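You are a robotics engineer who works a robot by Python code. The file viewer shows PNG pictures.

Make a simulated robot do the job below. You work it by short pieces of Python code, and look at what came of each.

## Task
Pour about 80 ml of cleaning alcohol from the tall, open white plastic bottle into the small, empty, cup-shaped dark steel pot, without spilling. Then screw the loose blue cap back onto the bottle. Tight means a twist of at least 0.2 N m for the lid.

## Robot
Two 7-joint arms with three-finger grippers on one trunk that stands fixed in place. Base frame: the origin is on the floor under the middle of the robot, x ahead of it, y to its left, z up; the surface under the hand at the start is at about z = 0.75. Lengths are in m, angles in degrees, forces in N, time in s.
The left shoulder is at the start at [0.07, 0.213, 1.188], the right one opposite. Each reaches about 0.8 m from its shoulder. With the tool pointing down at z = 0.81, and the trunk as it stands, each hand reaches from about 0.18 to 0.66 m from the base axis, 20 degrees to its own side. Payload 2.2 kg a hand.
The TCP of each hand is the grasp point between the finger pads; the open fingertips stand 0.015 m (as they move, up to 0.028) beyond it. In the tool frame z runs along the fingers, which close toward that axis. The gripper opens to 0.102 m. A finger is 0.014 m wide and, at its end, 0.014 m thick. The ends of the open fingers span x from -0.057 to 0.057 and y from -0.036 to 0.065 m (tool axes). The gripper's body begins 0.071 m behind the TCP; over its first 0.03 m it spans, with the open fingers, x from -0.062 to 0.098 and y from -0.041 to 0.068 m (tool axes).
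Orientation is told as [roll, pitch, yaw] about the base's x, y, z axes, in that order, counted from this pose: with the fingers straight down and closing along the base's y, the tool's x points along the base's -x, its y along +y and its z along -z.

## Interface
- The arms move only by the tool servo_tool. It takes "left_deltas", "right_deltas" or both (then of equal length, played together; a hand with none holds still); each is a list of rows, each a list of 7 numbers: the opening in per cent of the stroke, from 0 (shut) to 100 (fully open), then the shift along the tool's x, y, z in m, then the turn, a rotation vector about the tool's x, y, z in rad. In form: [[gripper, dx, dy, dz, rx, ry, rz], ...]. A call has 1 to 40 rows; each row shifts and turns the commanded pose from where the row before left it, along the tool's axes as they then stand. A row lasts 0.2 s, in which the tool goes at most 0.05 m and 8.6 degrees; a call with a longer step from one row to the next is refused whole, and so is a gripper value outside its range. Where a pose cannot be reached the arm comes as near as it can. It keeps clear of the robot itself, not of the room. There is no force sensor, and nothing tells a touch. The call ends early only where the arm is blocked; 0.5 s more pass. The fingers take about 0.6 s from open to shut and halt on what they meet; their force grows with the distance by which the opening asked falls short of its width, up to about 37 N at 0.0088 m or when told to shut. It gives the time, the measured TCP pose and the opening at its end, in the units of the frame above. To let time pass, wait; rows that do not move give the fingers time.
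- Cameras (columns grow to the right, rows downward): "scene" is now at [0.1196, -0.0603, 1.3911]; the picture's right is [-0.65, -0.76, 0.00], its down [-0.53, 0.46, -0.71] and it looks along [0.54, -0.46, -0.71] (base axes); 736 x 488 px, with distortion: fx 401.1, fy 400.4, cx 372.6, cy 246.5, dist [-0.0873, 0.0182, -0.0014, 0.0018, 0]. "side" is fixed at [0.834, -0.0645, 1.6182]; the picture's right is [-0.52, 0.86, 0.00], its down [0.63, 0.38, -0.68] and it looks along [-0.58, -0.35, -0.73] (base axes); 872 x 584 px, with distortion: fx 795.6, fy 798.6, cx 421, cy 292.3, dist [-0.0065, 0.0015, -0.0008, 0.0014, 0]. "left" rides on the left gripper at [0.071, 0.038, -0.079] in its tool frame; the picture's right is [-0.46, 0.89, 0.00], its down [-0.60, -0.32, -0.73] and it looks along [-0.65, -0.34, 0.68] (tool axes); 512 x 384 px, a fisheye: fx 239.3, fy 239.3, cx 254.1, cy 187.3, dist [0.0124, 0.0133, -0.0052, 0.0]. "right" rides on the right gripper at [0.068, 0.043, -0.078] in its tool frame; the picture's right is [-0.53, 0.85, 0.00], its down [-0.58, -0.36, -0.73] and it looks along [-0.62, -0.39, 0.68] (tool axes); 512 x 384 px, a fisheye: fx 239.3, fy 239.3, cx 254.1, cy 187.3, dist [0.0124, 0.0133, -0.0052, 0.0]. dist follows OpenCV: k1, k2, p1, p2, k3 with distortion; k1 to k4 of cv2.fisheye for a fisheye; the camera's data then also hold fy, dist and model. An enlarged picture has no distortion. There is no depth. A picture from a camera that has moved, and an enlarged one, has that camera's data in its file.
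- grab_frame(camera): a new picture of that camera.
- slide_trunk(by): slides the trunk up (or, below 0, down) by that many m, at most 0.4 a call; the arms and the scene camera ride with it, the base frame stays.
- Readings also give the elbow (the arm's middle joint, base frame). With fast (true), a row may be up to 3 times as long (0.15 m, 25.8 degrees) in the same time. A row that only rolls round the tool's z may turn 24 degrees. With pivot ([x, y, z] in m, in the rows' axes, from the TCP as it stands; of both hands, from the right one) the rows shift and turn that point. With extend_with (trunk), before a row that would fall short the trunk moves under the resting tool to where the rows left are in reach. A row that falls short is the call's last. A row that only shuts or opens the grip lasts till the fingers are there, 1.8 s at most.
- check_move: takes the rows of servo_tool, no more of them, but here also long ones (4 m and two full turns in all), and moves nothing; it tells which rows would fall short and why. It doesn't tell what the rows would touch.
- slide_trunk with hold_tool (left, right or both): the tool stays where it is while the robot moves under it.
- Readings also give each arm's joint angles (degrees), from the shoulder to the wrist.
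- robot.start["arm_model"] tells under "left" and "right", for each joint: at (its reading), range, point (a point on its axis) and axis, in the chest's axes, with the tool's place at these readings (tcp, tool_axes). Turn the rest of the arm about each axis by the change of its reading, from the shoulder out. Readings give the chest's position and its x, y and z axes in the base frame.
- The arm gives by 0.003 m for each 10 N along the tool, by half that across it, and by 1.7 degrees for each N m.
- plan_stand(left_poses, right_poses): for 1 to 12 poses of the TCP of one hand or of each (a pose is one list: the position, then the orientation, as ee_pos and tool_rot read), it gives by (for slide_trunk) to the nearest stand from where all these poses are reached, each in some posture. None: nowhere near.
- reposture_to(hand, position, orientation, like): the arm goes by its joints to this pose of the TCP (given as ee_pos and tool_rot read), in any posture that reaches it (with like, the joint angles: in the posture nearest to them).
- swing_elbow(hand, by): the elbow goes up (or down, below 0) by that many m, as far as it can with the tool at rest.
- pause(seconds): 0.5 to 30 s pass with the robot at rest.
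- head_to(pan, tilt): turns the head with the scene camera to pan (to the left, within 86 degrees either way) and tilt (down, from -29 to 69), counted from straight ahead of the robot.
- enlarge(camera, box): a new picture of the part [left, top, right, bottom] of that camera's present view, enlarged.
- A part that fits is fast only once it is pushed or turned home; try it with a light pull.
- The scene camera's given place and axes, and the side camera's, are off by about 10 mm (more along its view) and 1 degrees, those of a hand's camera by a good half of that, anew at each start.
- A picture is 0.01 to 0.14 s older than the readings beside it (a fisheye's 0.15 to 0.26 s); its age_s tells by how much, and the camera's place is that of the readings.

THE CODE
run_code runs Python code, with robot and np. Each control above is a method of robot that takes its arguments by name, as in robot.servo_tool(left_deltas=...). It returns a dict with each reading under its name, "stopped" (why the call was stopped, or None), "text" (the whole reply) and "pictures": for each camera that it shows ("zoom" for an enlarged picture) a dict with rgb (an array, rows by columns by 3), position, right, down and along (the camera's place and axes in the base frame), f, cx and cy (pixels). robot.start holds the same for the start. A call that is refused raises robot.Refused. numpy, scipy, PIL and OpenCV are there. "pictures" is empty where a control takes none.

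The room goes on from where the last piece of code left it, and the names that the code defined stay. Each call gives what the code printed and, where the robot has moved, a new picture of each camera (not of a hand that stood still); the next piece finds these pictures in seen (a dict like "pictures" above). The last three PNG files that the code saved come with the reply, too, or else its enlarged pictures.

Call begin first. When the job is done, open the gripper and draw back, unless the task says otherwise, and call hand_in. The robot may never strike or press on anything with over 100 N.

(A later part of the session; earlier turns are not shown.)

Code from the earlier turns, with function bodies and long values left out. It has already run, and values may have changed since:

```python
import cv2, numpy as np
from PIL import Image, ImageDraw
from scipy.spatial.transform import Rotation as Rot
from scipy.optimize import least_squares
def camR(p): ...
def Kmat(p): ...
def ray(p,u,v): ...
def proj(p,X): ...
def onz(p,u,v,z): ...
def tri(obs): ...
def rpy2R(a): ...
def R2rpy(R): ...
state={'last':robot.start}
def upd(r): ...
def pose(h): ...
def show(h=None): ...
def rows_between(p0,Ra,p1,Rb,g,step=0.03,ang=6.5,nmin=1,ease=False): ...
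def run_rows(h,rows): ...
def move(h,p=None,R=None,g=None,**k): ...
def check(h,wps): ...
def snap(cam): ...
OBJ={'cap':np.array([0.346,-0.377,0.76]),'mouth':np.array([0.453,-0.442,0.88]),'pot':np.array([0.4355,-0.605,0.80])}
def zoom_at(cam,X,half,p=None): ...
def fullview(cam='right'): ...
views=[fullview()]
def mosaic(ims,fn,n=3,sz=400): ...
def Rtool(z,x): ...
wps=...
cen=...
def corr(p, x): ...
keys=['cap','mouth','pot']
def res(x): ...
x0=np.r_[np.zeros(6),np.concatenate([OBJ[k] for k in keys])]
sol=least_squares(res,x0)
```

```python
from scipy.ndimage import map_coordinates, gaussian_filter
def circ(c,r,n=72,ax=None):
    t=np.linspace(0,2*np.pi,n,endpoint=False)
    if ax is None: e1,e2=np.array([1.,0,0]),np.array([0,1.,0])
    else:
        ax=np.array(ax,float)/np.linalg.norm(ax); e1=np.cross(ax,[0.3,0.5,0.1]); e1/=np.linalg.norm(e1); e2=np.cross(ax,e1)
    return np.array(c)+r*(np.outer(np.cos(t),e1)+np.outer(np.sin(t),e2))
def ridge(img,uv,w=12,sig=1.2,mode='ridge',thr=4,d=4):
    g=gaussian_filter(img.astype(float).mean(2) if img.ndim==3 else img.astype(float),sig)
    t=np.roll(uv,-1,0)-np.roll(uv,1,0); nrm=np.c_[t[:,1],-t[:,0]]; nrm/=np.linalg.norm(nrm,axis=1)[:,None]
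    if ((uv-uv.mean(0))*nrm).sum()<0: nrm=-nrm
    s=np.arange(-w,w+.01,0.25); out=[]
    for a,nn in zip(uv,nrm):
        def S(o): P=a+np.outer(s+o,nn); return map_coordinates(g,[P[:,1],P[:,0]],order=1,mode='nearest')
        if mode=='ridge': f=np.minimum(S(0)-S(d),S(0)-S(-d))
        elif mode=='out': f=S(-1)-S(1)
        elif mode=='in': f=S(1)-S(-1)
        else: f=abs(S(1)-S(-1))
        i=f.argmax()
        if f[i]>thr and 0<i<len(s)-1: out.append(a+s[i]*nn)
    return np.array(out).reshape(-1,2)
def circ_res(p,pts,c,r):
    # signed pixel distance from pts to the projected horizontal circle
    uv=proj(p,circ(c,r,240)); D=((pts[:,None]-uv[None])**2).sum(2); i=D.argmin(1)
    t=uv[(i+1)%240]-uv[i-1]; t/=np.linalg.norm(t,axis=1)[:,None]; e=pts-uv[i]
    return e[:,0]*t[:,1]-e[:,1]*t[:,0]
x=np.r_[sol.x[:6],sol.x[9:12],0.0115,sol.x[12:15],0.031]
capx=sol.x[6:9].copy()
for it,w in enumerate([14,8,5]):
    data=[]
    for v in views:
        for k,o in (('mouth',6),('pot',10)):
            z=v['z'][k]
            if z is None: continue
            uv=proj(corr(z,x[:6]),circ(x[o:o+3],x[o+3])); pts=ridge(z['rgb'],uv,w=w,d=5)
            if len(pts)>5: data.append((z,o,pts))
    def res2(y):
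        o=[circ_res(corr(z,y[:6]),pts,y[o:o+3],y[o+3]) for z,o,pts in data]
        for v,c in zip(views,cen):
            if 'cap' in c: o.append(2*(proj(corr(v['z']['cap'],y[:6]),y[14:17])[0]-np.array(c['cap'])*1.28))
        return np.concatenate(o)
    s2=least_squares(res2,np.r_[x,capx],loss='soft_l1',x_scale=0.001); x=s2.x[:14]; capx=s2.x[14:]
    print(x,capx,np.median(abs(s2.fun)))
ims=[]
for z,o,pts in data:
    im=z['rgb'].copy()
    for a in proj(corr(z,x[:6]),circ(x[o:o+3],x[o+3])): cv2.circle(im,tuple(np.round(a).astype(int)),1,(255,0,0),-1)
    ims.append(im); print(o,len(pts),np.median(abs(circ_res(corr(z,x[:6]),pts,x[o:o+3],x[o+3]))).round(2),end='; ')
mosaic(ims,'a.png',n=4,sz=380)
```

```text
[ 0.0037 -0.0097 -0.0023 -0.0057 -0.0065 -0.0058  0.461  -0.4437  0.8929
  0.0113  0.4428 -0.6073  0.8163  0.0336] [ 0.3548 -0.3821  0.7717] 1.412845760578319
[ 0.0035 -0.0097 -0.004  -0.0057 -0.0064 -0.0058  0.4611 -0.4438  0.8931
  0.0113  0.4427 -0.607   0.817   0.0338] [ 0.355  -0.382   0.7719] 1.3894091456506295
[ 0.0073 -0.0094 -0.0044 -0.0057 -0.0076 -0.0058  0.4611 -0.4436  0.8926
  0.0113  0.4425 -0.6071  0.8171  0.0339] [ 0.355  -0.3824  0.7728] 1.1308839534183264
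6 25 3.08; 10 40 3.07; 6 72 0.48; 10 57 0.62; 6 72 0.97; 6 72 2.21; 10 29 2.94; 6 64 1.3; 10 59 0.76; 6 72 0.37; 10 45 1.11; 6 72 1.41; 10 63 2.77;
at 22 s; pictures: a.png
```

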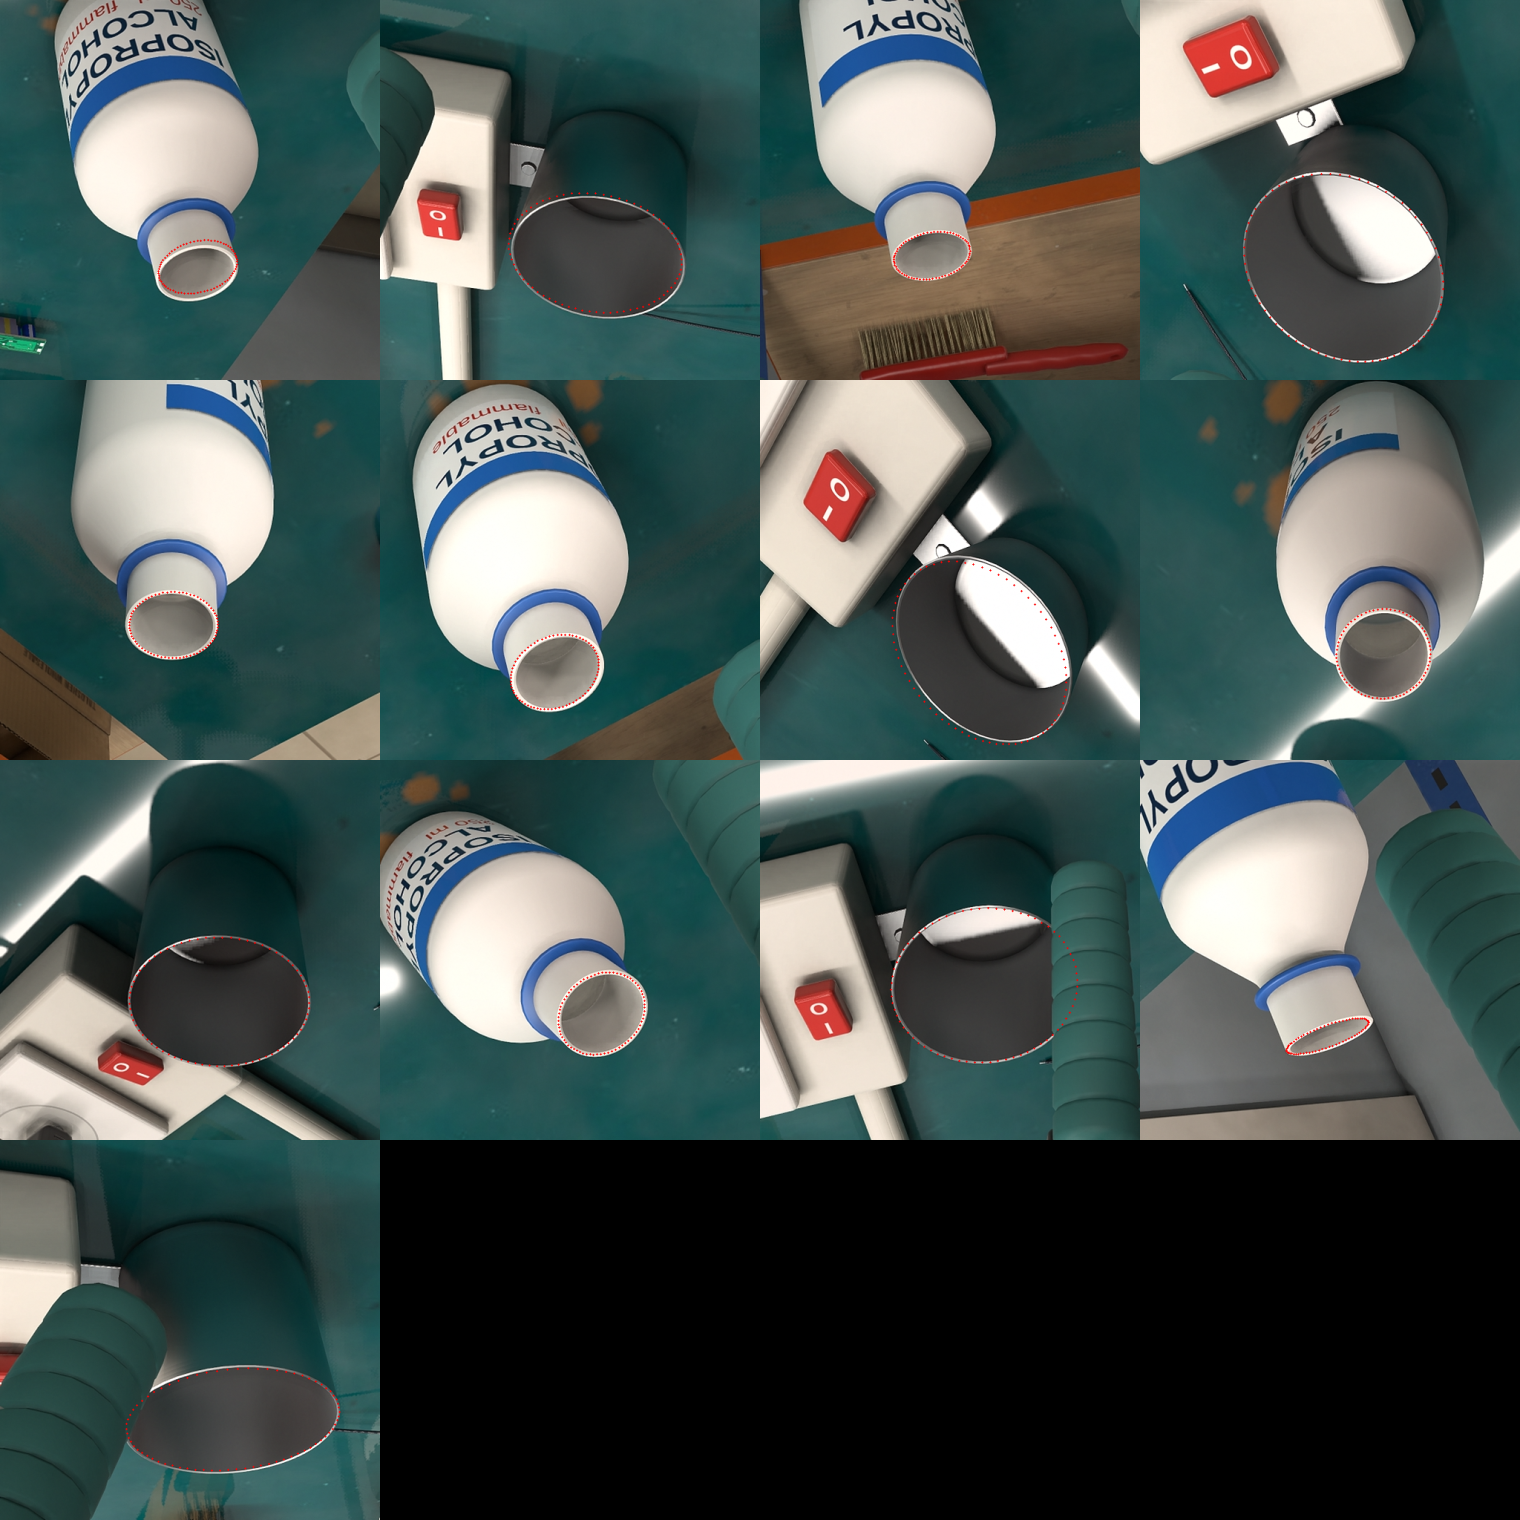

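```python
cam_t=np.mean([v['pose'][1].T@(v['position']-v['pose'][0]) for v in views],0)
cam_R=Rot.from_matrix([v['pose'][1].T@camR(v).T for v in views]).mean().as_matrix()
def from_tcp(z,al):
    p,R=z['pose']; q=dict(z); q['position']=(1-al)*z['position']+al*(p+R@cam_t)
    rv=Rot.from_matrix(camR(z)@(R@cam_R)).as_rotvec()
    q['right'],q['down'],q['along']=(camR(z).T@Rot.from_rotvec(al*rv).as_matrix()).T; return q
# get rim points with per-image local fits
data=[]
for vi,v in enumerate(views):
    for k,o in (('mouth',6),('pot',10)):
        z=v['z'][k]
        if z is None: continue
        zc_=corr(z,x[:6]); c=x[o:o+3].copy()
        for w in (14,6,3):
            pts=ridge(z['rgb'],proj(zc_,circ(c,x[o+3])),w=w,d=5)
            c=least_squares(lambda y:np.r_[circ_res(zc_,pts,y,x[o+3]),(y-x[o:o+3])/0.003],c,loss='soft_l1',x_scale=.001).x
        data.append((vi,z,o,pts))
for al in (0,0.5,1):
    def res3(y):
        o=[circ_res(corr(from_tcp(z,al),y[:6]),pts,y[o:o+3],y[o+3]) for vi,z,o,pts in data]
        for v,c in zip(views,cen):
            if 'cap' in c: o.append(2*(proj(corr(from_tcp(v['z']['cap'],al),y[:6]),y[14:17])[0]-np.array(c['cap'])*1.28))
        return np.concatenate(o)
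    s3=least_squares(res3,np.r_[x,capx],loss='soft_l1',f_scale=3,x_scale=0.001); print(al,s3.x,np.median(abs(s3.fun)),s3.fun.std())
```

```text
0 [ 0.0017 -0.0099 -0.0031 -0.0058 -0.006  -0.0056  0.461  -0.4438  0.8931
  0.0113  0.4427 -0.6069  0.817   0.0338  0.3548 -0.382   0.7718] 1.793955006030414 2.8846009634535217
0.5 [-0.0004 -0.0076 -0.0041 -0.0058 -0.0051 -0.0078  0.4606 -0.4441  0.8938
  0.0114  0.4418 -0.6078  0.8172  0.034   0.3536 -0.3816  0.7717] 1.8063974854436007 2.5314119578833427
1 [-0.0019 -0.0035 -0.0053 -0.0052 -0.0042 -0.01    0.46   -0.4444  0.8948
  0.0115  0.4406 -0.6088  0.8177  0.0342  0.3527 -0.3814  0.7721] 2.048114212570073 3.1260561085368956
at 22 s; pictures: none, as the robot has not moved
```

```python
al=0.4
def res4(y):
    o=[];d=y[17:].reshape(-1,3)
    def C(z,vi): q=corr(from_tcp(z,al),y[:6]); q['position']=q['position']+d[vi]; return q
    o=[0.3*circ_res(C(z,vi),pts,y[o:o+3],y[o+3]) for vi,z,o,pts in data]
    for vi,(v,c) in enumerate(zip(views,cen)):
        if 'cap' in c: o.append(0.5*(proj(C(v['z']['cap'],vi),y[14:17])[0]-np.array(c['cap'])*1.28))
    o.append(d.ravel()/0.0007); o.append(y[:3]/0.01); o.append(y[3:6]/0.005)
    return np.concatenate(o)
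s4=least_squares(res4,np.r_[x,capx,np.zeros(21)],loss='soft_l1',f_scale=2,x_scale=0.001); y=s4.x
print(y[:17]); print(y[17:].reshape(-1,3))
HE={'right':y[:6].copy()}; MOUTH=y[6:9].copy(); RM=y[9]; POT=y[10:13].copy(); RP=y[13]; CAP=y[14:17].copy(); dV=y[17:].reshape(-1,3).copy()
def cal(z,vi=None):
    q=corr(from_tcp(z,al),HE['right'])
    if vi is not None: q['position']=q['position']+dV[vi]
    return q
vb=snap('right')
zb=dict(robot.enlarge(camera='right',box=[250,50,390,200])['pictures']['zoom']); zb['pose']=pose('right')
# rectify bottle picture onto the vertical plane through its axis
def rect_vert(p,c,w=0.05,z0=0.73,z1=0.91,s=5000):
    d=np.array(c[:2])-p['position'][:2]; d/=np.linalg.norm(d); e=np.array([d[1],-d[0],0])
    a=np.arange(-w,w,1/s); zz=np.arange(z1,z0,-1/s); A,Z=np.meshgrid(a,zz)
    X=np.array([c[0],c[1],0])+A.reshape(-1,1)*e+np.outer(Z.ravel(),[0,0,1])
    uv=proj(p,X).reshape(*A.shape,2).astype(np.float32); im=cv2.remap(p['rgb'],uv[...,0],uv[...,1],cv2.INTER_CUBIC)
    for zk in np.arange(np.ceil(z0*100)/100,z1,0.01):
        r_=int((z1-zk)*s); cv2.line(im,(0,r_),(30,r_),(255,255,0),1); cv2.putText(im,'%.2f'%zk,(32,r_+4),0,0.4,(255,255,0),1)
    for ak in np.arange(-w,w,0.01): cv2.line(im,(int((ak+w)*s),0),(int((ak+w)*s),15),(255,255,0),1)
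    return im
q=cal(zb,6); im=q['rgb'].copy()
Image.fromarray(rect_vert(q,MOUTH)).save('a.png'); Image.fromarray(im).save('b.png')
print(q['position'])
```

```text
[ 0.0002  0.0012 -0.0113 -0.0037 -0.0073 -0.0051  0.461  -0.4444  0.8912
  0.0113  0.4402 -0.6069  0.8153  0.034   0.3554 -0.3807  0.7689]
[[-0.0012  0.0012  0.0001]
 [ 0.0002  0.0006 -0.0003]
 [-0.0004 -0.0002 -0.0005]
 [ 0.0004 -0.001   0.    ]
 [-0.0007  0.0001  0.0005]
 [ 0.0006 -0.0005  0.0011]
 [ 0.0008 -0.     -0.0009]]
[ 0.222  -0.474   0.9583]
at 22 s; pictures: a.png, b.png
```

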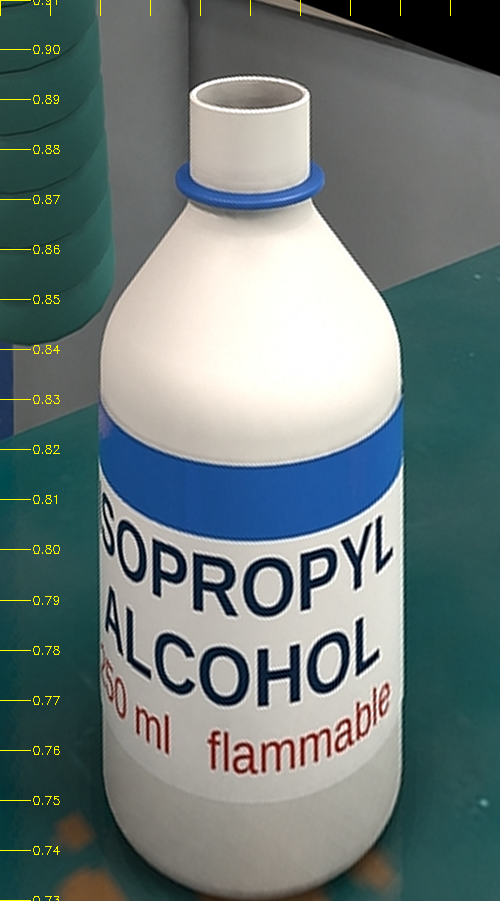

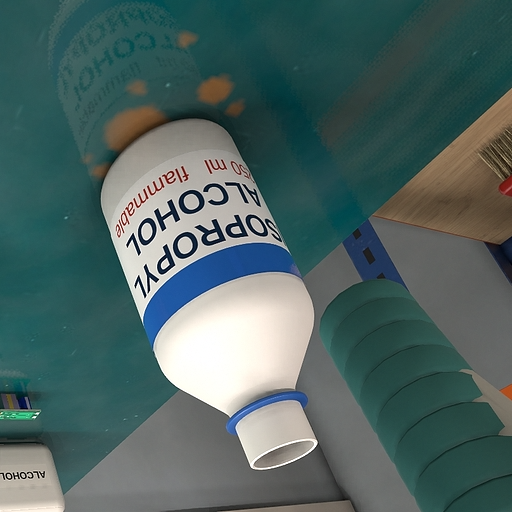

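```python
ims=[]
for vi in (0,4,6):
    q=cal(views[vi]['z']['pot'],vi); ims.append(rect_vert(q,POT,w=0.045,z0=0.72,z1=0.85))
Image.fromarray(np.hstack(ims)).save('a.png')
def rect_hor(p,c,z,w=0.045,s=5000,rings=()):
    a=np.arange(-w,w,1/s); A,B=np.meshgrid(a,a)
    X=np.c_[c[0]-B.ravel(),c[1]-A.ravel(),np.full(A.size,z)]
    uv=proj(p,X).reshape(*A.shape,2).astype(np.float32); im=cv2.remap(p['rgb'],uv[...,0],uv[...,1],cv2.INTER_CUBIC)
    for r_ in rings:
        for t in np.linspace(0,2*np.pi,60): cv2.circle(im,(int(w*s+r_*s*np.cos(t)),int(w*s+r_*s*np.sin(t))),1,(255,0,0),-1)
    return im
ims=[rect_hor(cal(views[vi]['z']['pot'],vi),POT,0.753,rings=(0.028,0.033)) for vi in (1,3,5)]
Image.fromarray(np.hstack(ims)).save('b.png')
# table height from the orange stains
sp=snap('side'); zpot0=zoom_at('side',POT-[0,0,0.02],50,sp); Image.fromarray(zpot0['rgb']).save('c.png')
```

```text
at 22 s; pictures: a.png, b.png, c.png
```

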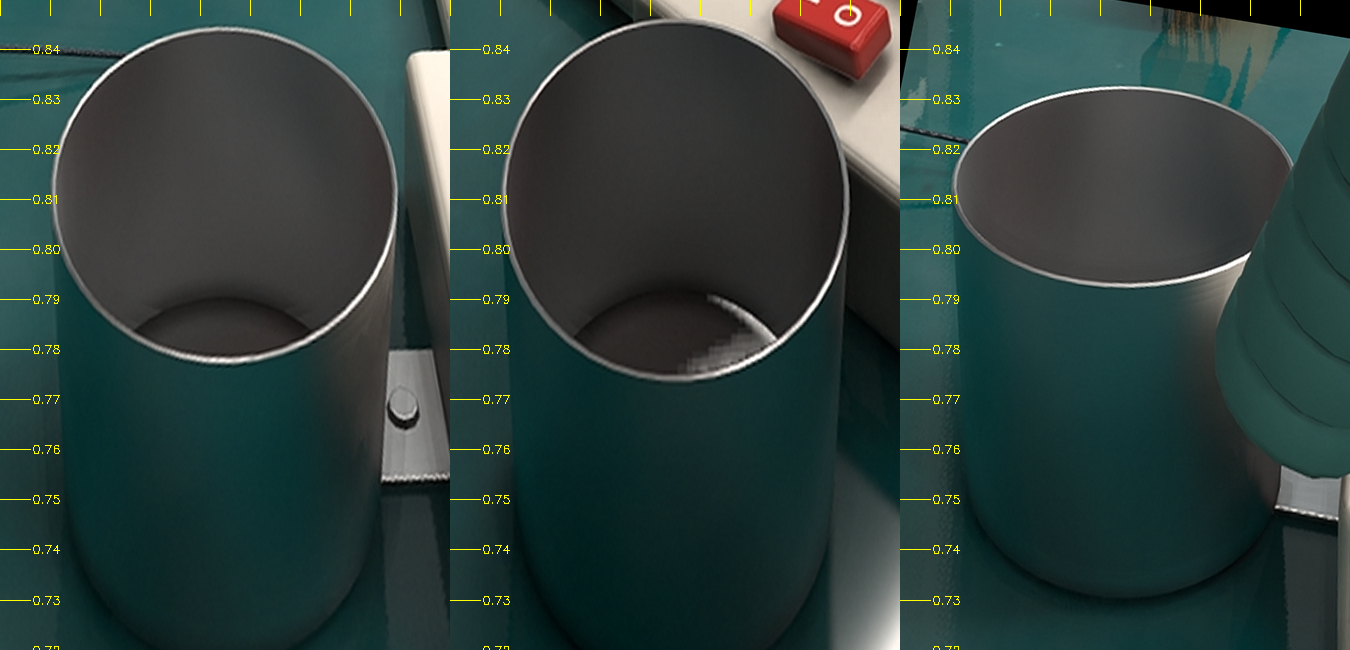

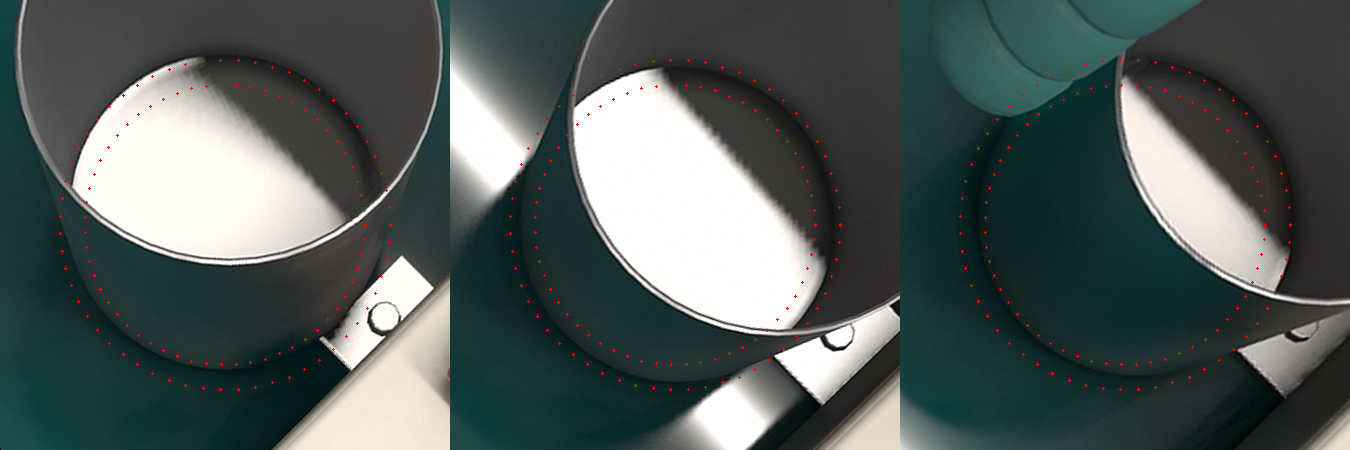

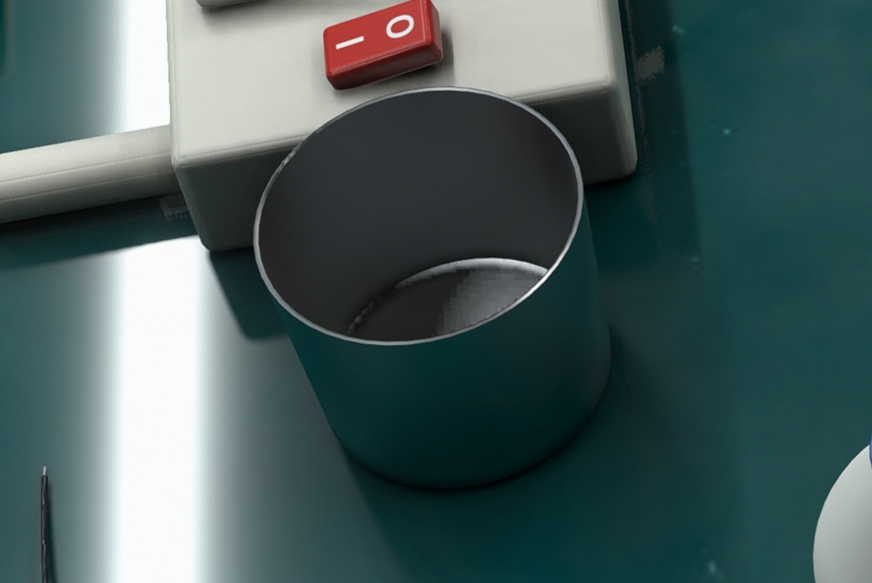

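```python
def vis_inside(p,X,c=None,r=None,m=0.002):
    # is X seen through the pot's opening
    c=POT if c is None else c; r=RP if r is None else r
    d=p['position']-X; Y=X+d*((c[2]-X[:,2])/d[:,2])[:,None]; return np.hypot(*(Y[:,:2]-c[:2]).T)<r-m
def edge_pts(p,c,r,mask,w,mode,thr=2,n=120,sig=1.2):
    X=circ(c,r,n); uv=proj(p,X); pts=ridge(p['rgb'],uv,w=w,mode=mode,thr=thr,sig=sig)
    if len(pts)==0: return pts
    i=((pts[:,None]-uv[None])**2).sum(2).argmin(1); return pts[mask(X)[i]]
f=np.array([POT[0],POT[1],0.757,0.030]); 
for w in (8,4):
    D=[]
    for vi in (0,1,3,4,5):
        q=cal(views[vi]['z']['pot'],vi); D.append((q,edge_pts(q,f[:3],f[3],lambda X:vis_inside(q,X,m=0.004),w,'out',thr=8)))
    sf=least_squares(lambda y:np.concatenate([circ_res(q,p,y[:3],y[3]) for q,p in D if len(p)]),f,loss='soft_l1',x_scale=.001); f=sf.x
    print('floor',f,[len(p) for q,p in D],np.median(abs(sf.fun)))
    sf2=least_squares(lambda y:np.concatenate([circ_res(q,p,[POT[0],POT[1],y[0]],y[1]) for q,p in D if len(p)]),f[2:],loss='soft_l1',x_scale=.001); print(' concentric',sf2.x,np.median(abs(sf2.fun)))
ims=[]
for vi in (0,1,3,4,5,6):
    q=cal(views[vi]['z']['pot'],vi); im=np.clip(255*(q['rgb']/255.)**0.55,0,255).astype(np.uint8)
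    for a in proj(q,circ(f[:3],f[3],40)): cv2.circle(im,tuple(np.round(a).astype(int)),1,(255,0,0),-1)
    for a in proj(q,circ([POT[0],POT[1],0.752],0.031,40)): cv2.circle(im,tuple(np.round(a).astype(int)),1,(255,255,0),-1)
    ims.append(im)
mosaic(ims,'a.png',sz=512)
```

```text
floor [ 0.4397 -0.6059  0.7601  0.0298] [0, 25, 16, 7, 5] 1.0930426930909658
 concentric [0.7588 0.0301] 1.8393160227628234
floor [ 0.4397 -0.606   0.76    0.0299] [0, 25, 14, 8, 3] 0.9078313846837425
 concentric [0.759  0.0301] 1.694690773529218
at 22 s; pictures: a.png
```

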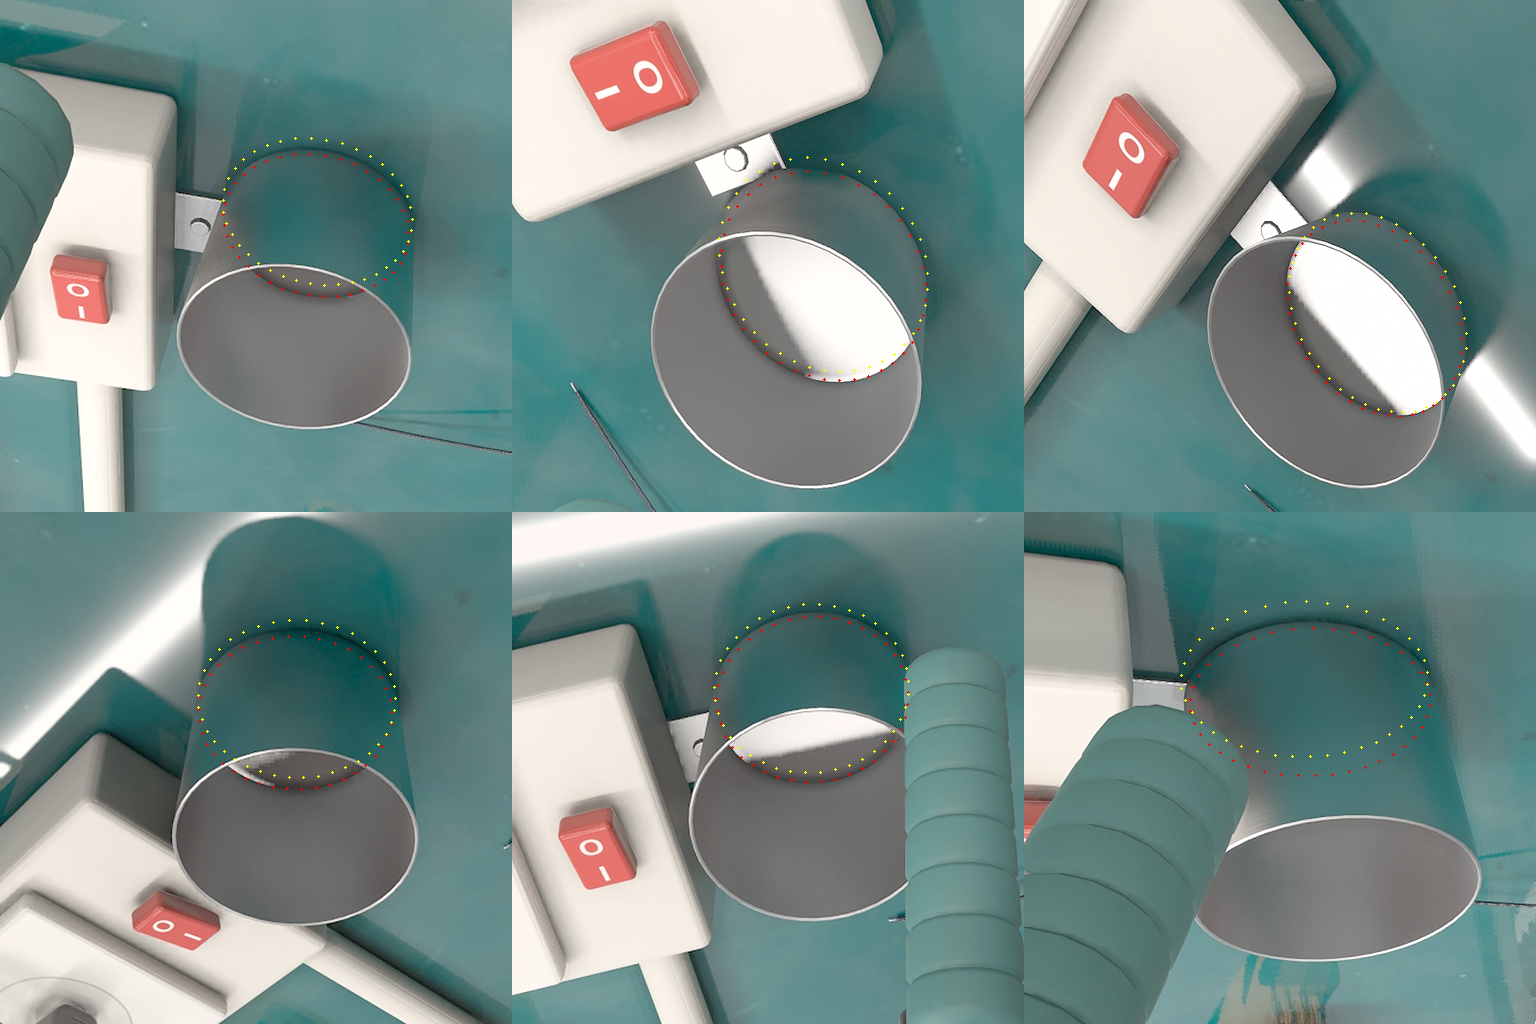

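```python
FLOOR=0.7595
def vol(z): 
    h=z-FLOOR; r0=0.030; r=r0+0.0035*h/(POT[2]-FLOOR); return 1e6*np.pi*h*(r0*r0+r0*r+r*r)/3
print([(round(z,3),round(vol(z),1)) for z in np.arange(0.77,0.80,0.005)])
# stain centroids
def blobs(im):
    a=im.astype(float); m=((a[...,0]-a[...,2]>35)&(a[...,0]>a[...,1]*1.05)&(a[...,1]>a[...,2])).astype(np.uint8)
    n,l,st,ce=cv2.connectedComponentsWithStats(m); return [(ce[i],st[i,4]) for i in range(1,n) if 25<st[i,4]<6000]
allz=[(cal(v['z'][k],vi),vi,k) for vi,v in enumerate(views) for k in('cap','mouth') if v['z'][k]]+[(cal(zb,6),6,'zb')]
B=[]
for q,vi,k in allz:
    for ce,ar in blobs(q['rgb']):
        X=onz(q,*ce,0.753)
        if np.linalg.norm(X[:2]-MOUTH[:2])<0.08: B.append((q,ce,X)); print(vi,k,ce.round(),ar,X)
```

```text
[(np.float64(0.77), np.float64(30.3)), (np.float64(0.775), np.float64(45.3)), (np.float64(0.78), np.float64(60.5)), (np.float64(0.785), np.float64(76.0)), (np.float64(0.79), np.float64(91.8)), (np.float64(0.795), np.float64(108.0)), (np.float64(0.8), np.float64(124.5))]
0 mouth [153.   8.] 72 [ 0.4509 -0.4453  0.753 ]
0 mouth [145.  11.] 55 [ 0.4506 -0.4477  0.753 ]
0 mouth [134.  15.] 133 [ 0.45   -0.4511  0.753 ]
0 mouth [116.  29.] 139 [ 0.4515 -0.4576  0.753 ]
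0 mouth [69. 32.] 123 [ 0.4446 -0.4699  0.753 ]
0 mouth [102.  44.] 84 [ 0.4536 -0.4635  0.753 ]
0 mouth [90. 61.] 108 [ 0.457 -0.469  0.753]
0 mouth [83. 81.] 46 [ 0.4618 -0.4739  0.753 ]
2 cap [38. 42.] 2684 [ 0.4278 -0.4519  0.753 ]
2 cap [105. 132.] 38 [ 0.4029 -0.4266  0.753 ]
2 mouth [359.   3.] 158 [ 0.4269 -0.4422  0.753 ]
2 mouth [434.  65.] 36 [ 0.403  -0.4266  0.753 ]
3 cap [  5. 419.] 45 [ 0.4052 -0.4257  0.753 ]
3 cap [  5. 503.] 220 [ 0.4299 -0.4166  0.753 ]
3 mouth [150.   4.] 597 [ 0.4341 -0.451   0.753 ]
3 mouth [275.  16.] 1250 [ 0.4328 -0.4177  0.753 ]
3 mouth [78. 34.] 217 [ 0.4435 -0.4682  0.753 ]
3 mouth [165.  38.] 133 [ 0.4414 -0.4451  0.753 ]
3 mouth [189.  36.] 101 [ 0.4403 -0.4386  0.753 ]
3 mouth [203.  39.] 30 [ 0.4404 -0.4349  0.753 ]
3 mouth [136.  46.] 147 [ 0.4443 -0.4521  0.753 ]
3 mouth [212.  42.] 29 [ 0.4408 -0.4323  0.753 ]
3 mouth [113.  56.] 130 [ 0.4476 -0.4576  0.753 ]
3 mouth [245.  58.] 47 [ 0.4435 -0.4223  0.753 ]
3 mouth [97. 69.] 111 [ 0.4513 -0.4612  0.753 ]
3 mouth [282.  71.] 179 [ 0.4454 -0.4112  0.753 ]
3 mouth [86. 81.] 44 [ 0.4545 -0.4635  0.753 ]
3 mouth [77. 90.] 92 [ 0.4572 -0.4655  0.753 ]
4 mouth [192.  26.] 1736 [ 0.431 -0.42   0.753]
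4 mouth [93. 68.] 62 [ 0.4042 -0.4277  0.753 ]
4 mouth [186. 159.] 1277 [ 0.4252 -0.4503  0.753 ]
5 mouth [55. 40.] 1130 [ 0.4304 -0.4192  0.753 ]
5 mouth [106.  43.] 152 [ 0.4438 -0.4121  0.753 ]
5 mouth [88. 90.] 31 [ 0.4474 -0.4259  0.753 ]
5 mouth [76. 96.] 71 [ 0.4454 -0.4293  0.753 ]
5 mouth [  6. 113.] 359 [ 0.4306 -0.4442  0.753 ]
5 mouth [ 66. 103.] 33 [ 0.4439 -0.4324  0.753 ]
5 mouth [ 40. 127.] 41 [ 0.4415 -0.4423  0.753 ]
5 mouth [ 34. 134.] 32 [ 0.4412 -0.4447  0.753 ]
5 mouth [ 27. 143.] 78 [ 0.441  -0.4481  0.753 ]
5 mouth [ 21. 154.] 27 [ 0.4415 -0.4519  0.753 ]
5 mouth [ 18. 163.] 28 [ 0.4422 -0.4546  0.753 ]
5 mouth [ 12. 188.] 26 [ 0.4451 -0.4617  0.753 ]
5 mouth [ 11. 204.] 66 [ 0.4479 -0.466   0.753 ]
6 zb [186.  39.] 36 [ 0.4057 -0.4275  0.753 ]
6 zb [214.  90.] 536 [ 0.4327 -0.4195  0.753 ]
6 zb [234. 109.] 60 [ 0.4465 -0.4123  0.753 ]
6 zb [132. 126.] 1293 [ 0.431  -0.4523  0.753 ]
6 zb [215. 166.] 137 [ 0.4728 -0.4224  0.753 ]
6 zb [184. 174.] 60 [ 0.4693 -0.4357  0.753 ]
6 zb [100. 171.] 60 [ 0.4458 -0.4695  0.753 ]
6 zb [172. 176.] 160 [ 0.4676 -0.4412  0.753 ]
6 zb [144. 197.] 338 [ 0.4721 -0.455   0.753 ]
6 zb [122. 223.] 146 [ 0.4829 -0.4679  0.753 ]
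at 22 s; pictures: none, as the robot has not moved
```

```python
sp=snap('side'); cp=snap('scene'); pr,Rr=pose('right')
def draw_tool(z,h):
    p,R=pose(h); im=z['rgb'].copy()
    for zt in (0,-0.071,-0.12):
        uv=proj(z,[p+R@[0,0,zt]])[0]; cv2.circle(im,tuple(uv.astype(int)),3,(255,0,0),-1)
    return im
g1=zoom_at('side',pr+Rr@[0,0,-0.08],110,sp); g2=zoom_at('scene',pr+Rr@[0,0,-0.08],70,cp)
Image.fromarray(draw_tool(g1,'right')).save('a.png'); Image.fromarray(draw_tool(g2,'right')).save('b.png')
```

```text
at 22 s; pictures: a.png, b.png
```

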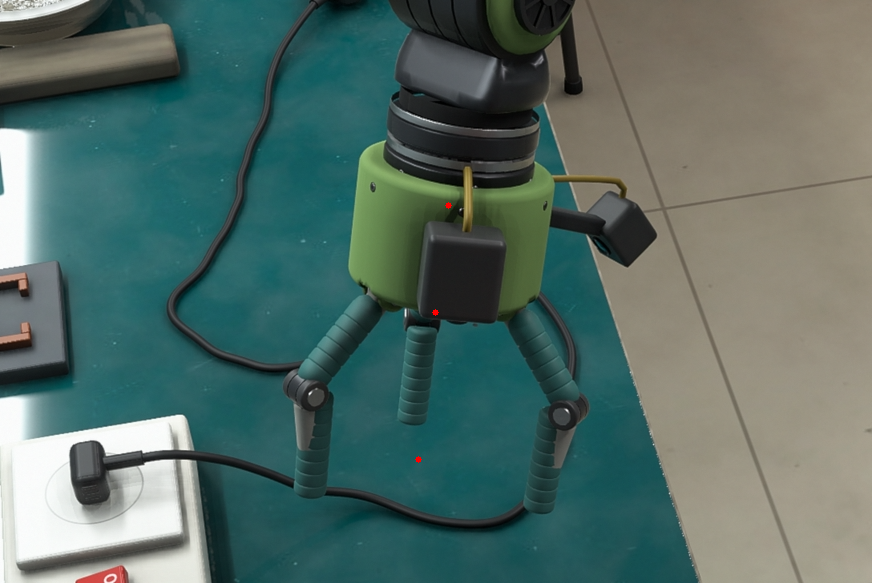

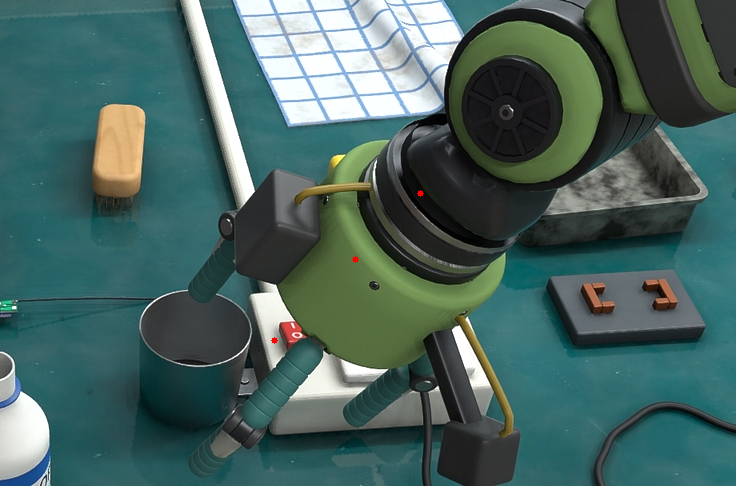

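```python
TAB=0.7545
AM=robot.start['arm_model']
def fk(h,q,chest=None,pts=False):
    m=AM[h]; T=np.eye(4); P=[]
    for a0,qq,pt,ax in zip(m['at'],q,m['point'],m['axis']):
        P.append((T@np.r_[pt,1])[:3])
        Rm=Rot.from_rotvec(np.array(ax)/np.linalg.norm(ax)*np.radians(qq-a0)).as_matrix(); A=np.eye(4); A[:3,:3]=Rm; A[:3,3]=np.array(pt)-Rm@pt; T=T@A
    c=np.array(state['last']['chest position'] if chest is None else chest)
    p=(T@np.r_[m['tcp'],1])[:3]+c; R=T[:3,:3]@np.array(m['tool_axes']).T
    return (p,R,np.array(P)+c) if pts else (p,R)
def ik(h,p,R,q0,chest=None,w=1e-4):
    rg=np.array(AM[h]['range']); q0=np.clip(np.array(q0,float),rg[:,0]+1,rg[:,1]-1)
    def f(q):
        a,B=fk(h,q,chest); return np.r_[(a-p)*5,Rot.from_matrix(B@R.T).as_rotvec(),w*(q-q0)]
    s=least_squares(f,q0,bounds=(rg[:,0],rg[:,1])); return s.x,np.linalg.norm(s.fun[:6])
print(fk('right',state['last']['right_joint angles'])[0],pose('right')[0])
# bottle profile: (depth below mouth, outer radius)
PROF=np.array([(0,0.012),(0.0155,0.012),(0.0215,0.012),(0.031,0.019),(0.040,0.0258),(0.045,0.0287),(0.052,0.030),(0.133,0.030),(0.1367,0.027)])
pd=np.linspace(0,0.1367,400); prr=np.interp(pd,*PROF.T)
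def side_R(psi,pitch,up):
    # tool z has heading psi and dips by pitch; tool direction 'up' (deg in tool xy) points upward
    z=np.array([np.cos(np.radians(psi))*np.cos(np.radians(pitch)),np.sin(np.radians(psi))*np.cos(np.radians(pitch)),-np.sin(np.radians(pitch))])
    return Rtool(z,[0,0,1])@Rot.from_euler('z',-up,degrees=True).as_matrix()
def fingers_gap(p,R,rc,mouth):
    o=[]
    for a in (90,210,330):
        zt=np.linspace(-0.018,0.016,40); X=p+np.c_[np.full(40,rc*np.cos(np.radians(a))),np.full(40,rc*np.sin(np.radians(a))),zt]@R.T
        rr=np.hypot(*(X[:,:2]-mouth[:2]).T); dd=mouth[2]-X[:,2]
        D=np.hypot(rr[:,None]-prr,dd[:,None]-pd).min(1)*np.where(rr>np.interp(dd,pd,prr),1,-1); i=D.argmin(); o.append((D[i]-0.007,zt[i],X[i,2]))
    return np.array(o)
def grasp_pose(psi,pitch,up,mouth,depth=0.003):
    R=side_R(psi,pitch,up); f=np.array([np.cos(np.radians(psi)),np.sin(np.radians(psi)),0]); l=np.array([-f[1],f[0],0])
    P=lambda y:np.array([mouth[0],mouth[1],mouth[2]-y[0]])+l*y[1]-f*depth
    s=least_squares(lambda y:fingers_gap(P(y),R,y[2],mouth)[:,0]*1000,[0.072,0,0.047],x_scale=0.001,diff_step=None)
    return P(s.x),R,s.x,fingers_gap(P(s.x),R,s.x[2],mouth)
for up in (112,114,116,124,126,128):
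    p,R,s,g=grasp_pose(-10,10,up,MOUTH); print(up,p,s,g.ravel())
print('socket corners',tri([(cal(views[0]['z']['pot'],0),160,155),(cal(views[3]['z']['pot'],3),275,85)]))
```

```text
[ 0.3299 -0.5001  0.9213] [ 0.3298 -0.5008  0.9225]
112 [ 0.4596 -0.4354  0.8202] [0.0711 0.0086 0.0461] [ 0.     -0.0014  0.8625  0.      0.0038  0.8132  0.      0.0099  0.7827]
114 [ 0.4597 -0.4345  0.8167] [0.0745 0.0095 0.0468] [-0.     -0.0006  0.8589  0.      0.0038  0.8112 -0.      0.0099  0.7777]
116 [ 0.4599 -0.4336  0.8131] [0.0781 0.0104 0.0475] [ 0.     -0.0006  0.8553 -0.      0.0038  0.8092  0.      0.0099  0.7726]
124 [ 0.4599 -0.4336  0.7923] [0.0989 0.0104 0.0475] [-0.     -0.0041  0.8318 -0.      0.0021  0.7952 -0.      0.0047  0.7494]
126 [ 0.4597 -0.4345  0.7905] [0.1008 0.0095 0.0468] [-0.     -0.0041  0.8284 -0.      0.0021  0.7949 -0.      0.0003  0.7483]
128 [ 0.4597 -0.4347  0.792 ] [0.0992 0.0094 0.0471] [ 0.0014 -0.0032  0.8291  0.0003  0.0021  0.7981 -0.0011 -0.0014  0.7492]
socket corners (array([ 0.3779, -0.6096,  0.787 ]), [0.0017, 0.0017])
at 22 s; pictures: none, as the robot has not moved
```

```python
PSI=-10
Gp,GR,gs,gg=grasp_pose(PSI,10,113.5,MOUTH); print(Gp,R2rpy(GR),gs)
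fw=np.array([np.cos(np.radians(PSI)),np.sin(np.radians(PSI)),0]); lf=np.array([-fw[1],fw[0],0]); UP=np.array([0,0,1.])
m_t=GR.T@(MOUTH-Gp); a_t=GR.T@UP
def pour_pose(th,lipxy_off,lipz):
    Rt=Rot.from_rotvec(fw*np.radians(th)).as_matrix(); R=Rt@GR
    lip=np.array([POT[0],POT[1],lipz])+lf*lipxy_off
    mouth=lip-Rt@(-lf*0.011)
    return mouth-R@m_t,R
pre=Gp-fw*0.10+UP*0.09
wps=[(pre,GR),(Gp+UP*0.035,GR),(Gp,GR),(Gp+UP*0.06,GR),pour_pose(45,0.02,0.89),pour_pose(65,0.012,0.845),pour_pose(90,0.012,0.835)]
check('right',wps)
q=state['last']['right_joint angles']; p0,Ra=pose('right')
for p,R in wps:
    for s_ in np.linspace(0,1,9)[1:]:
        Ri=Ra@Rot.from_rotvec(Rot.from_matrix(Ra.T@R).as_rotvec()*s_).as_matrix(); q,e=ik('right',p0+(p-p0)*s_,Ri,q)
    p0,Ra=p,R; print(p,R2rpy(R).round(1),q.round(0),round(e,4),fk('right',q,pts=True)[2][[3,5]].ravel())
```

```text
[ 0.4597 -0.4348  0.8176] [ 79.1163 -23.1221 -95.6821] [0.0736 0.0093 0.0466]
every row is in reach
[ 0.3612 -0.4174  0.9076] [ 79.1 -23.1 -95.7] [  79.   96. -147.  128.  114.   68.   25.] 0.0001 [ 0.0502 -0.5146  1.1675  0.1541 -0.3809  0.9447]
[ 0.4597 -0.4348  0.8526] [ 79.1 -23.1 -95.7] [  75.   72. -143.  106.  127.   71.   36.] 0.0 [ 0.1688 -0.495   1.1386  0.2526 -0.3983  0.8897]
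[ 0.4597 -0.4348  0.8176] [ 79.1 -23.1 -95.7] [  68.   66. -142.   98.  128.   75.   42.] 0.0 [ 0.1926 -0.4802  1.1154  0.2526 -0.3983  0.8547]
[ 0.4597 -0.4348  0.8776] [ 79.1 -23.1 -95.7] [  80.   78. -142.  111.  127.   67.   32.] 0.0 [ 0.1468 -0.5037  1.1513  0.2526 -0.3983  0.9147]
[ 0.4522 -0.5213  0.8523] [ 82.4  21.8 -95.7] [  72.   77. -143.   86.  106.   64.  106.] 0.0 [ 0.1432 -0.5031  1.1407  0.2406 -0.5107  0.8785]
[ 0.4524 -0.5204  0.8323] [ 84.4  41.7 -94.7] [  64.   71. -142.   78.  106.   72.  131.] 0.0 [ 0.1653 -0.4914  1.1165  0.2395 -0.517   0.8479]
[ 0.4521 -0.5221  0.8553] [ 90.   66.5 -90. ] [  64.   73. -140.   79.  103.   74.  156.] 0.0 [ 0.1573 -0.4953  1.1217  0.2386 -0.5221  0.8553]
at 22 s; pictures: scene, side
```

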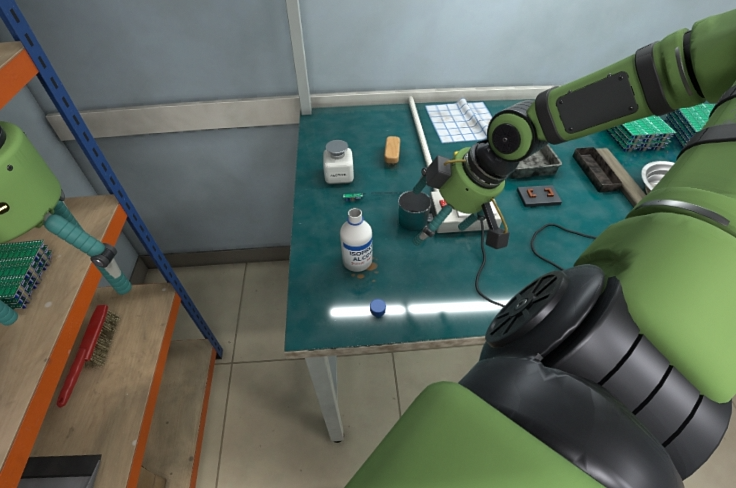

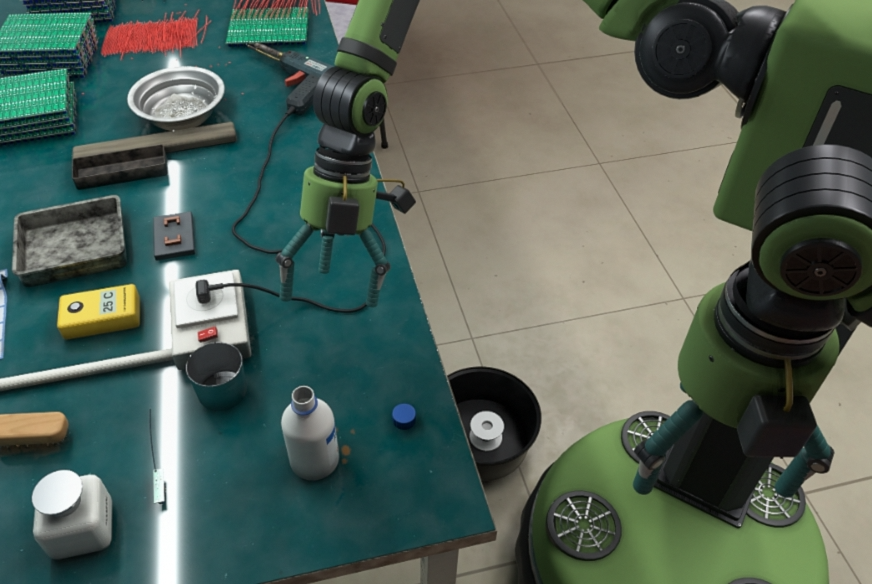

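```python
ims=[]
for vi in (3,4,5):
    q=cal(views[vi]['z']['mouth'],vi); d=q['position']-MOUTH; print(np.degrees(np.arctan2(np.hypot(*d[:2]),d[2])))
    im=rect_hor(q,MOUTH,MOUTH[2],w=0.014,s=15000).astype(float); ims.append(np.clip((im-80)*2,0,255).astype(np.uint8))
Image.fromarray(np.hstack(ims)).save('a.png')
r=move('right',[0.33,-0.45,0.95],Rot.from_matrix(pose('right')[1]).as_matrix())
r=move('right',pre+[-0.01,0,0.02],GR,ang=5); print(r['text'])
```

```text
35.79733626048846
26.41315170966478
34.23435155421266
clock: 27.6
left_ee_pos: [0.4565, -0.0519, 1.1161]
left_tool_rot: [-0.1, 0.0, 0.1]
left_opening: 0.0999
left_joint angles: [93.7, 0.8, -66.8, 77.4, 88.6, -113.5, 77.2]
left_elbow: [0.3738, 0.1935, 1.22]
right_ee_pos: [0.3507, -0.4163, 0.9271]
right_tool_rot: [79.4, -23.4, -95.9]
right_opening: 0.0998
right_joint angles: [57.6, 98.7, -126.1, 131.9, 113.8, 68.3, 24.4]
right_elbow: [0.0431, -0.5176, 1.1863]
right joints allow a turn about the tool's z of: [150.0, -190.0]
trunk travel left (down, up): [-0.725, 0.215]
chest position: [0.0003, 0.001, 1.1871]
chest axes: [[1.0, 0.0, -0.0002], [0.0, 1.0, 0.0], [0.0002, 0.0, 1.0]]
head pan, tilt: [-50.0, 50.0]
at 28 s; pictures: scene, right, side, a.png
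```

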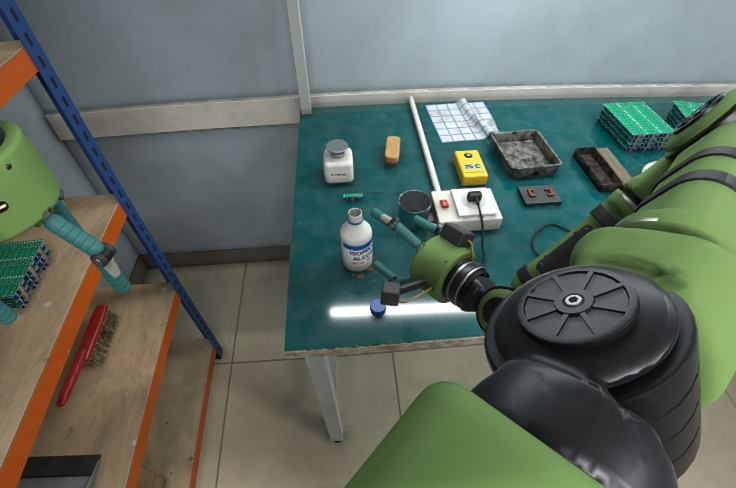

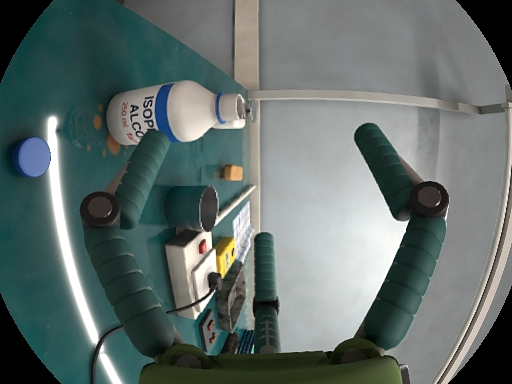

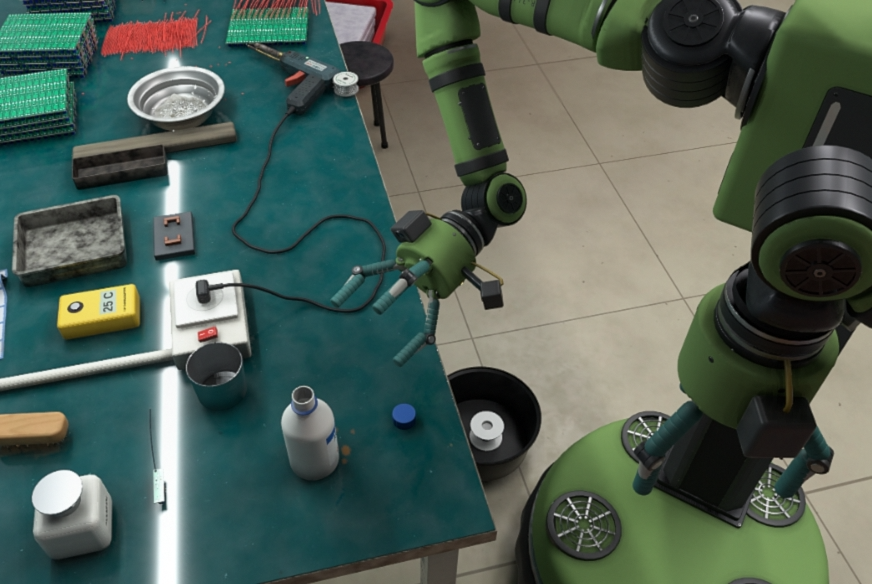

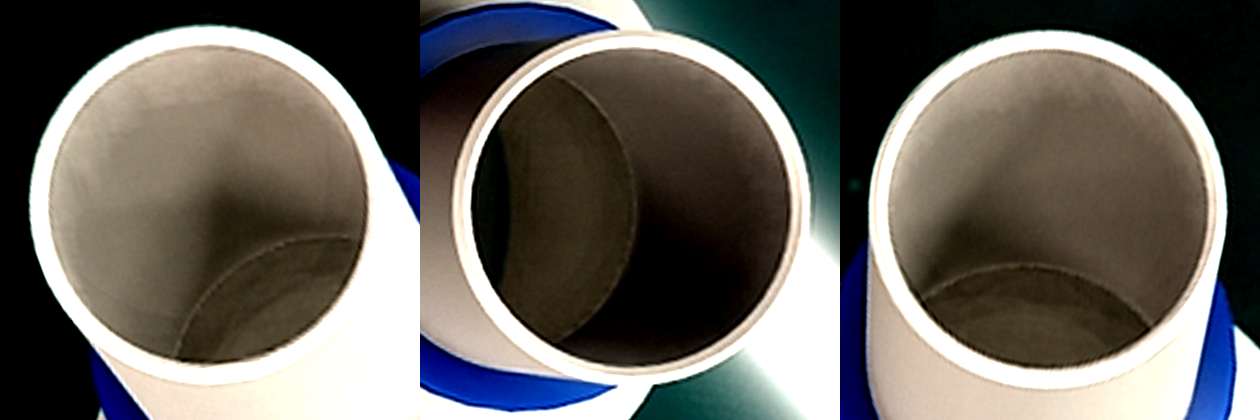

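```python
q=cal(views[4]['z']['mouth'],4); X=np.array([MOUTH[0],MOUTH[1]+0.008,MOUTH[2]]); d=X-q['position']
t=np.linspace(1,2,2000); Y=q['position']+np.outer(t,d); i=np.argmax(np.hypot(*(Y[:,:2]-MOUTH[:2]).T)>0.0288); print('level',Y[i],MOUTH[2]-Y[i,2])
def fit_ring(z,c,r,ws=(14,6,3),d=5,ax=None,prior=0.003):
    c0=np.array(c,float); c=c0.copy()
    for w in ws:
        pts=ridge(z['rgb'],proj(z,circ(c,r)),w=w,d=d)
        s=least_squares(lambda y:np.r_[circ_res(z,pts,y,r),(y-c0)/prior],c,loss='soft_l1',x_scale=.001); c=s.x
    return c,pts,np.median(abs(s.fun))
def overlay(z,circles,col=(255,0,0),n=48):
    im=z['rgb'].copy()
    for cc in circles:
        for a in proj(z,circ(cc[0],cc[1],n,cc[2] if len(cc)>2 else None)):
            if np.all(abs(a)<5000): cv2.circle(im,tuple(np.round(a).astype(int)),1,col,-1)
    return im
def bottle_circ(m,ax=UP): return [(m,RM,ax),(m-ax*0.017,0.015,ax),(m-ax*0.052,0.03,ax),(m-ax*0.133,0.03,ax)]
v7=fullview(); 
r=move('right',Gp-fw*0.07+UP*0.045,GR); show('right')
v8=fullview()
ims=[]
for v in (v7,v8):
    ims+=[overlay(cal(v['z']['mouth']),bottle_circ(MOUTH)),overlay(cal(v['z']['pot']),[(POT,RP)]),overlay(cal(v['z']['cap']),[(CAP,0.014)]) if v['z']['cap'] else None]
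mosaic(ims,'a.png',sz=512)
```

```text
level [ 0.4611 -0.4733  0.8101] 0.08114219944682866
right [0.3916, -0.4229, 0.8628] [79.2, -22.9, -95.8] open 0.0998 q [55.4, 82.8, -126.4, 116.3, 118.3, 73.6, 30.8] elb [0.1081, -0.51, 1.1382]
t 28.8 chest [0.0, 0.001, 1.1871]
at 29 s; pictures: scene, right, side, a.png
```

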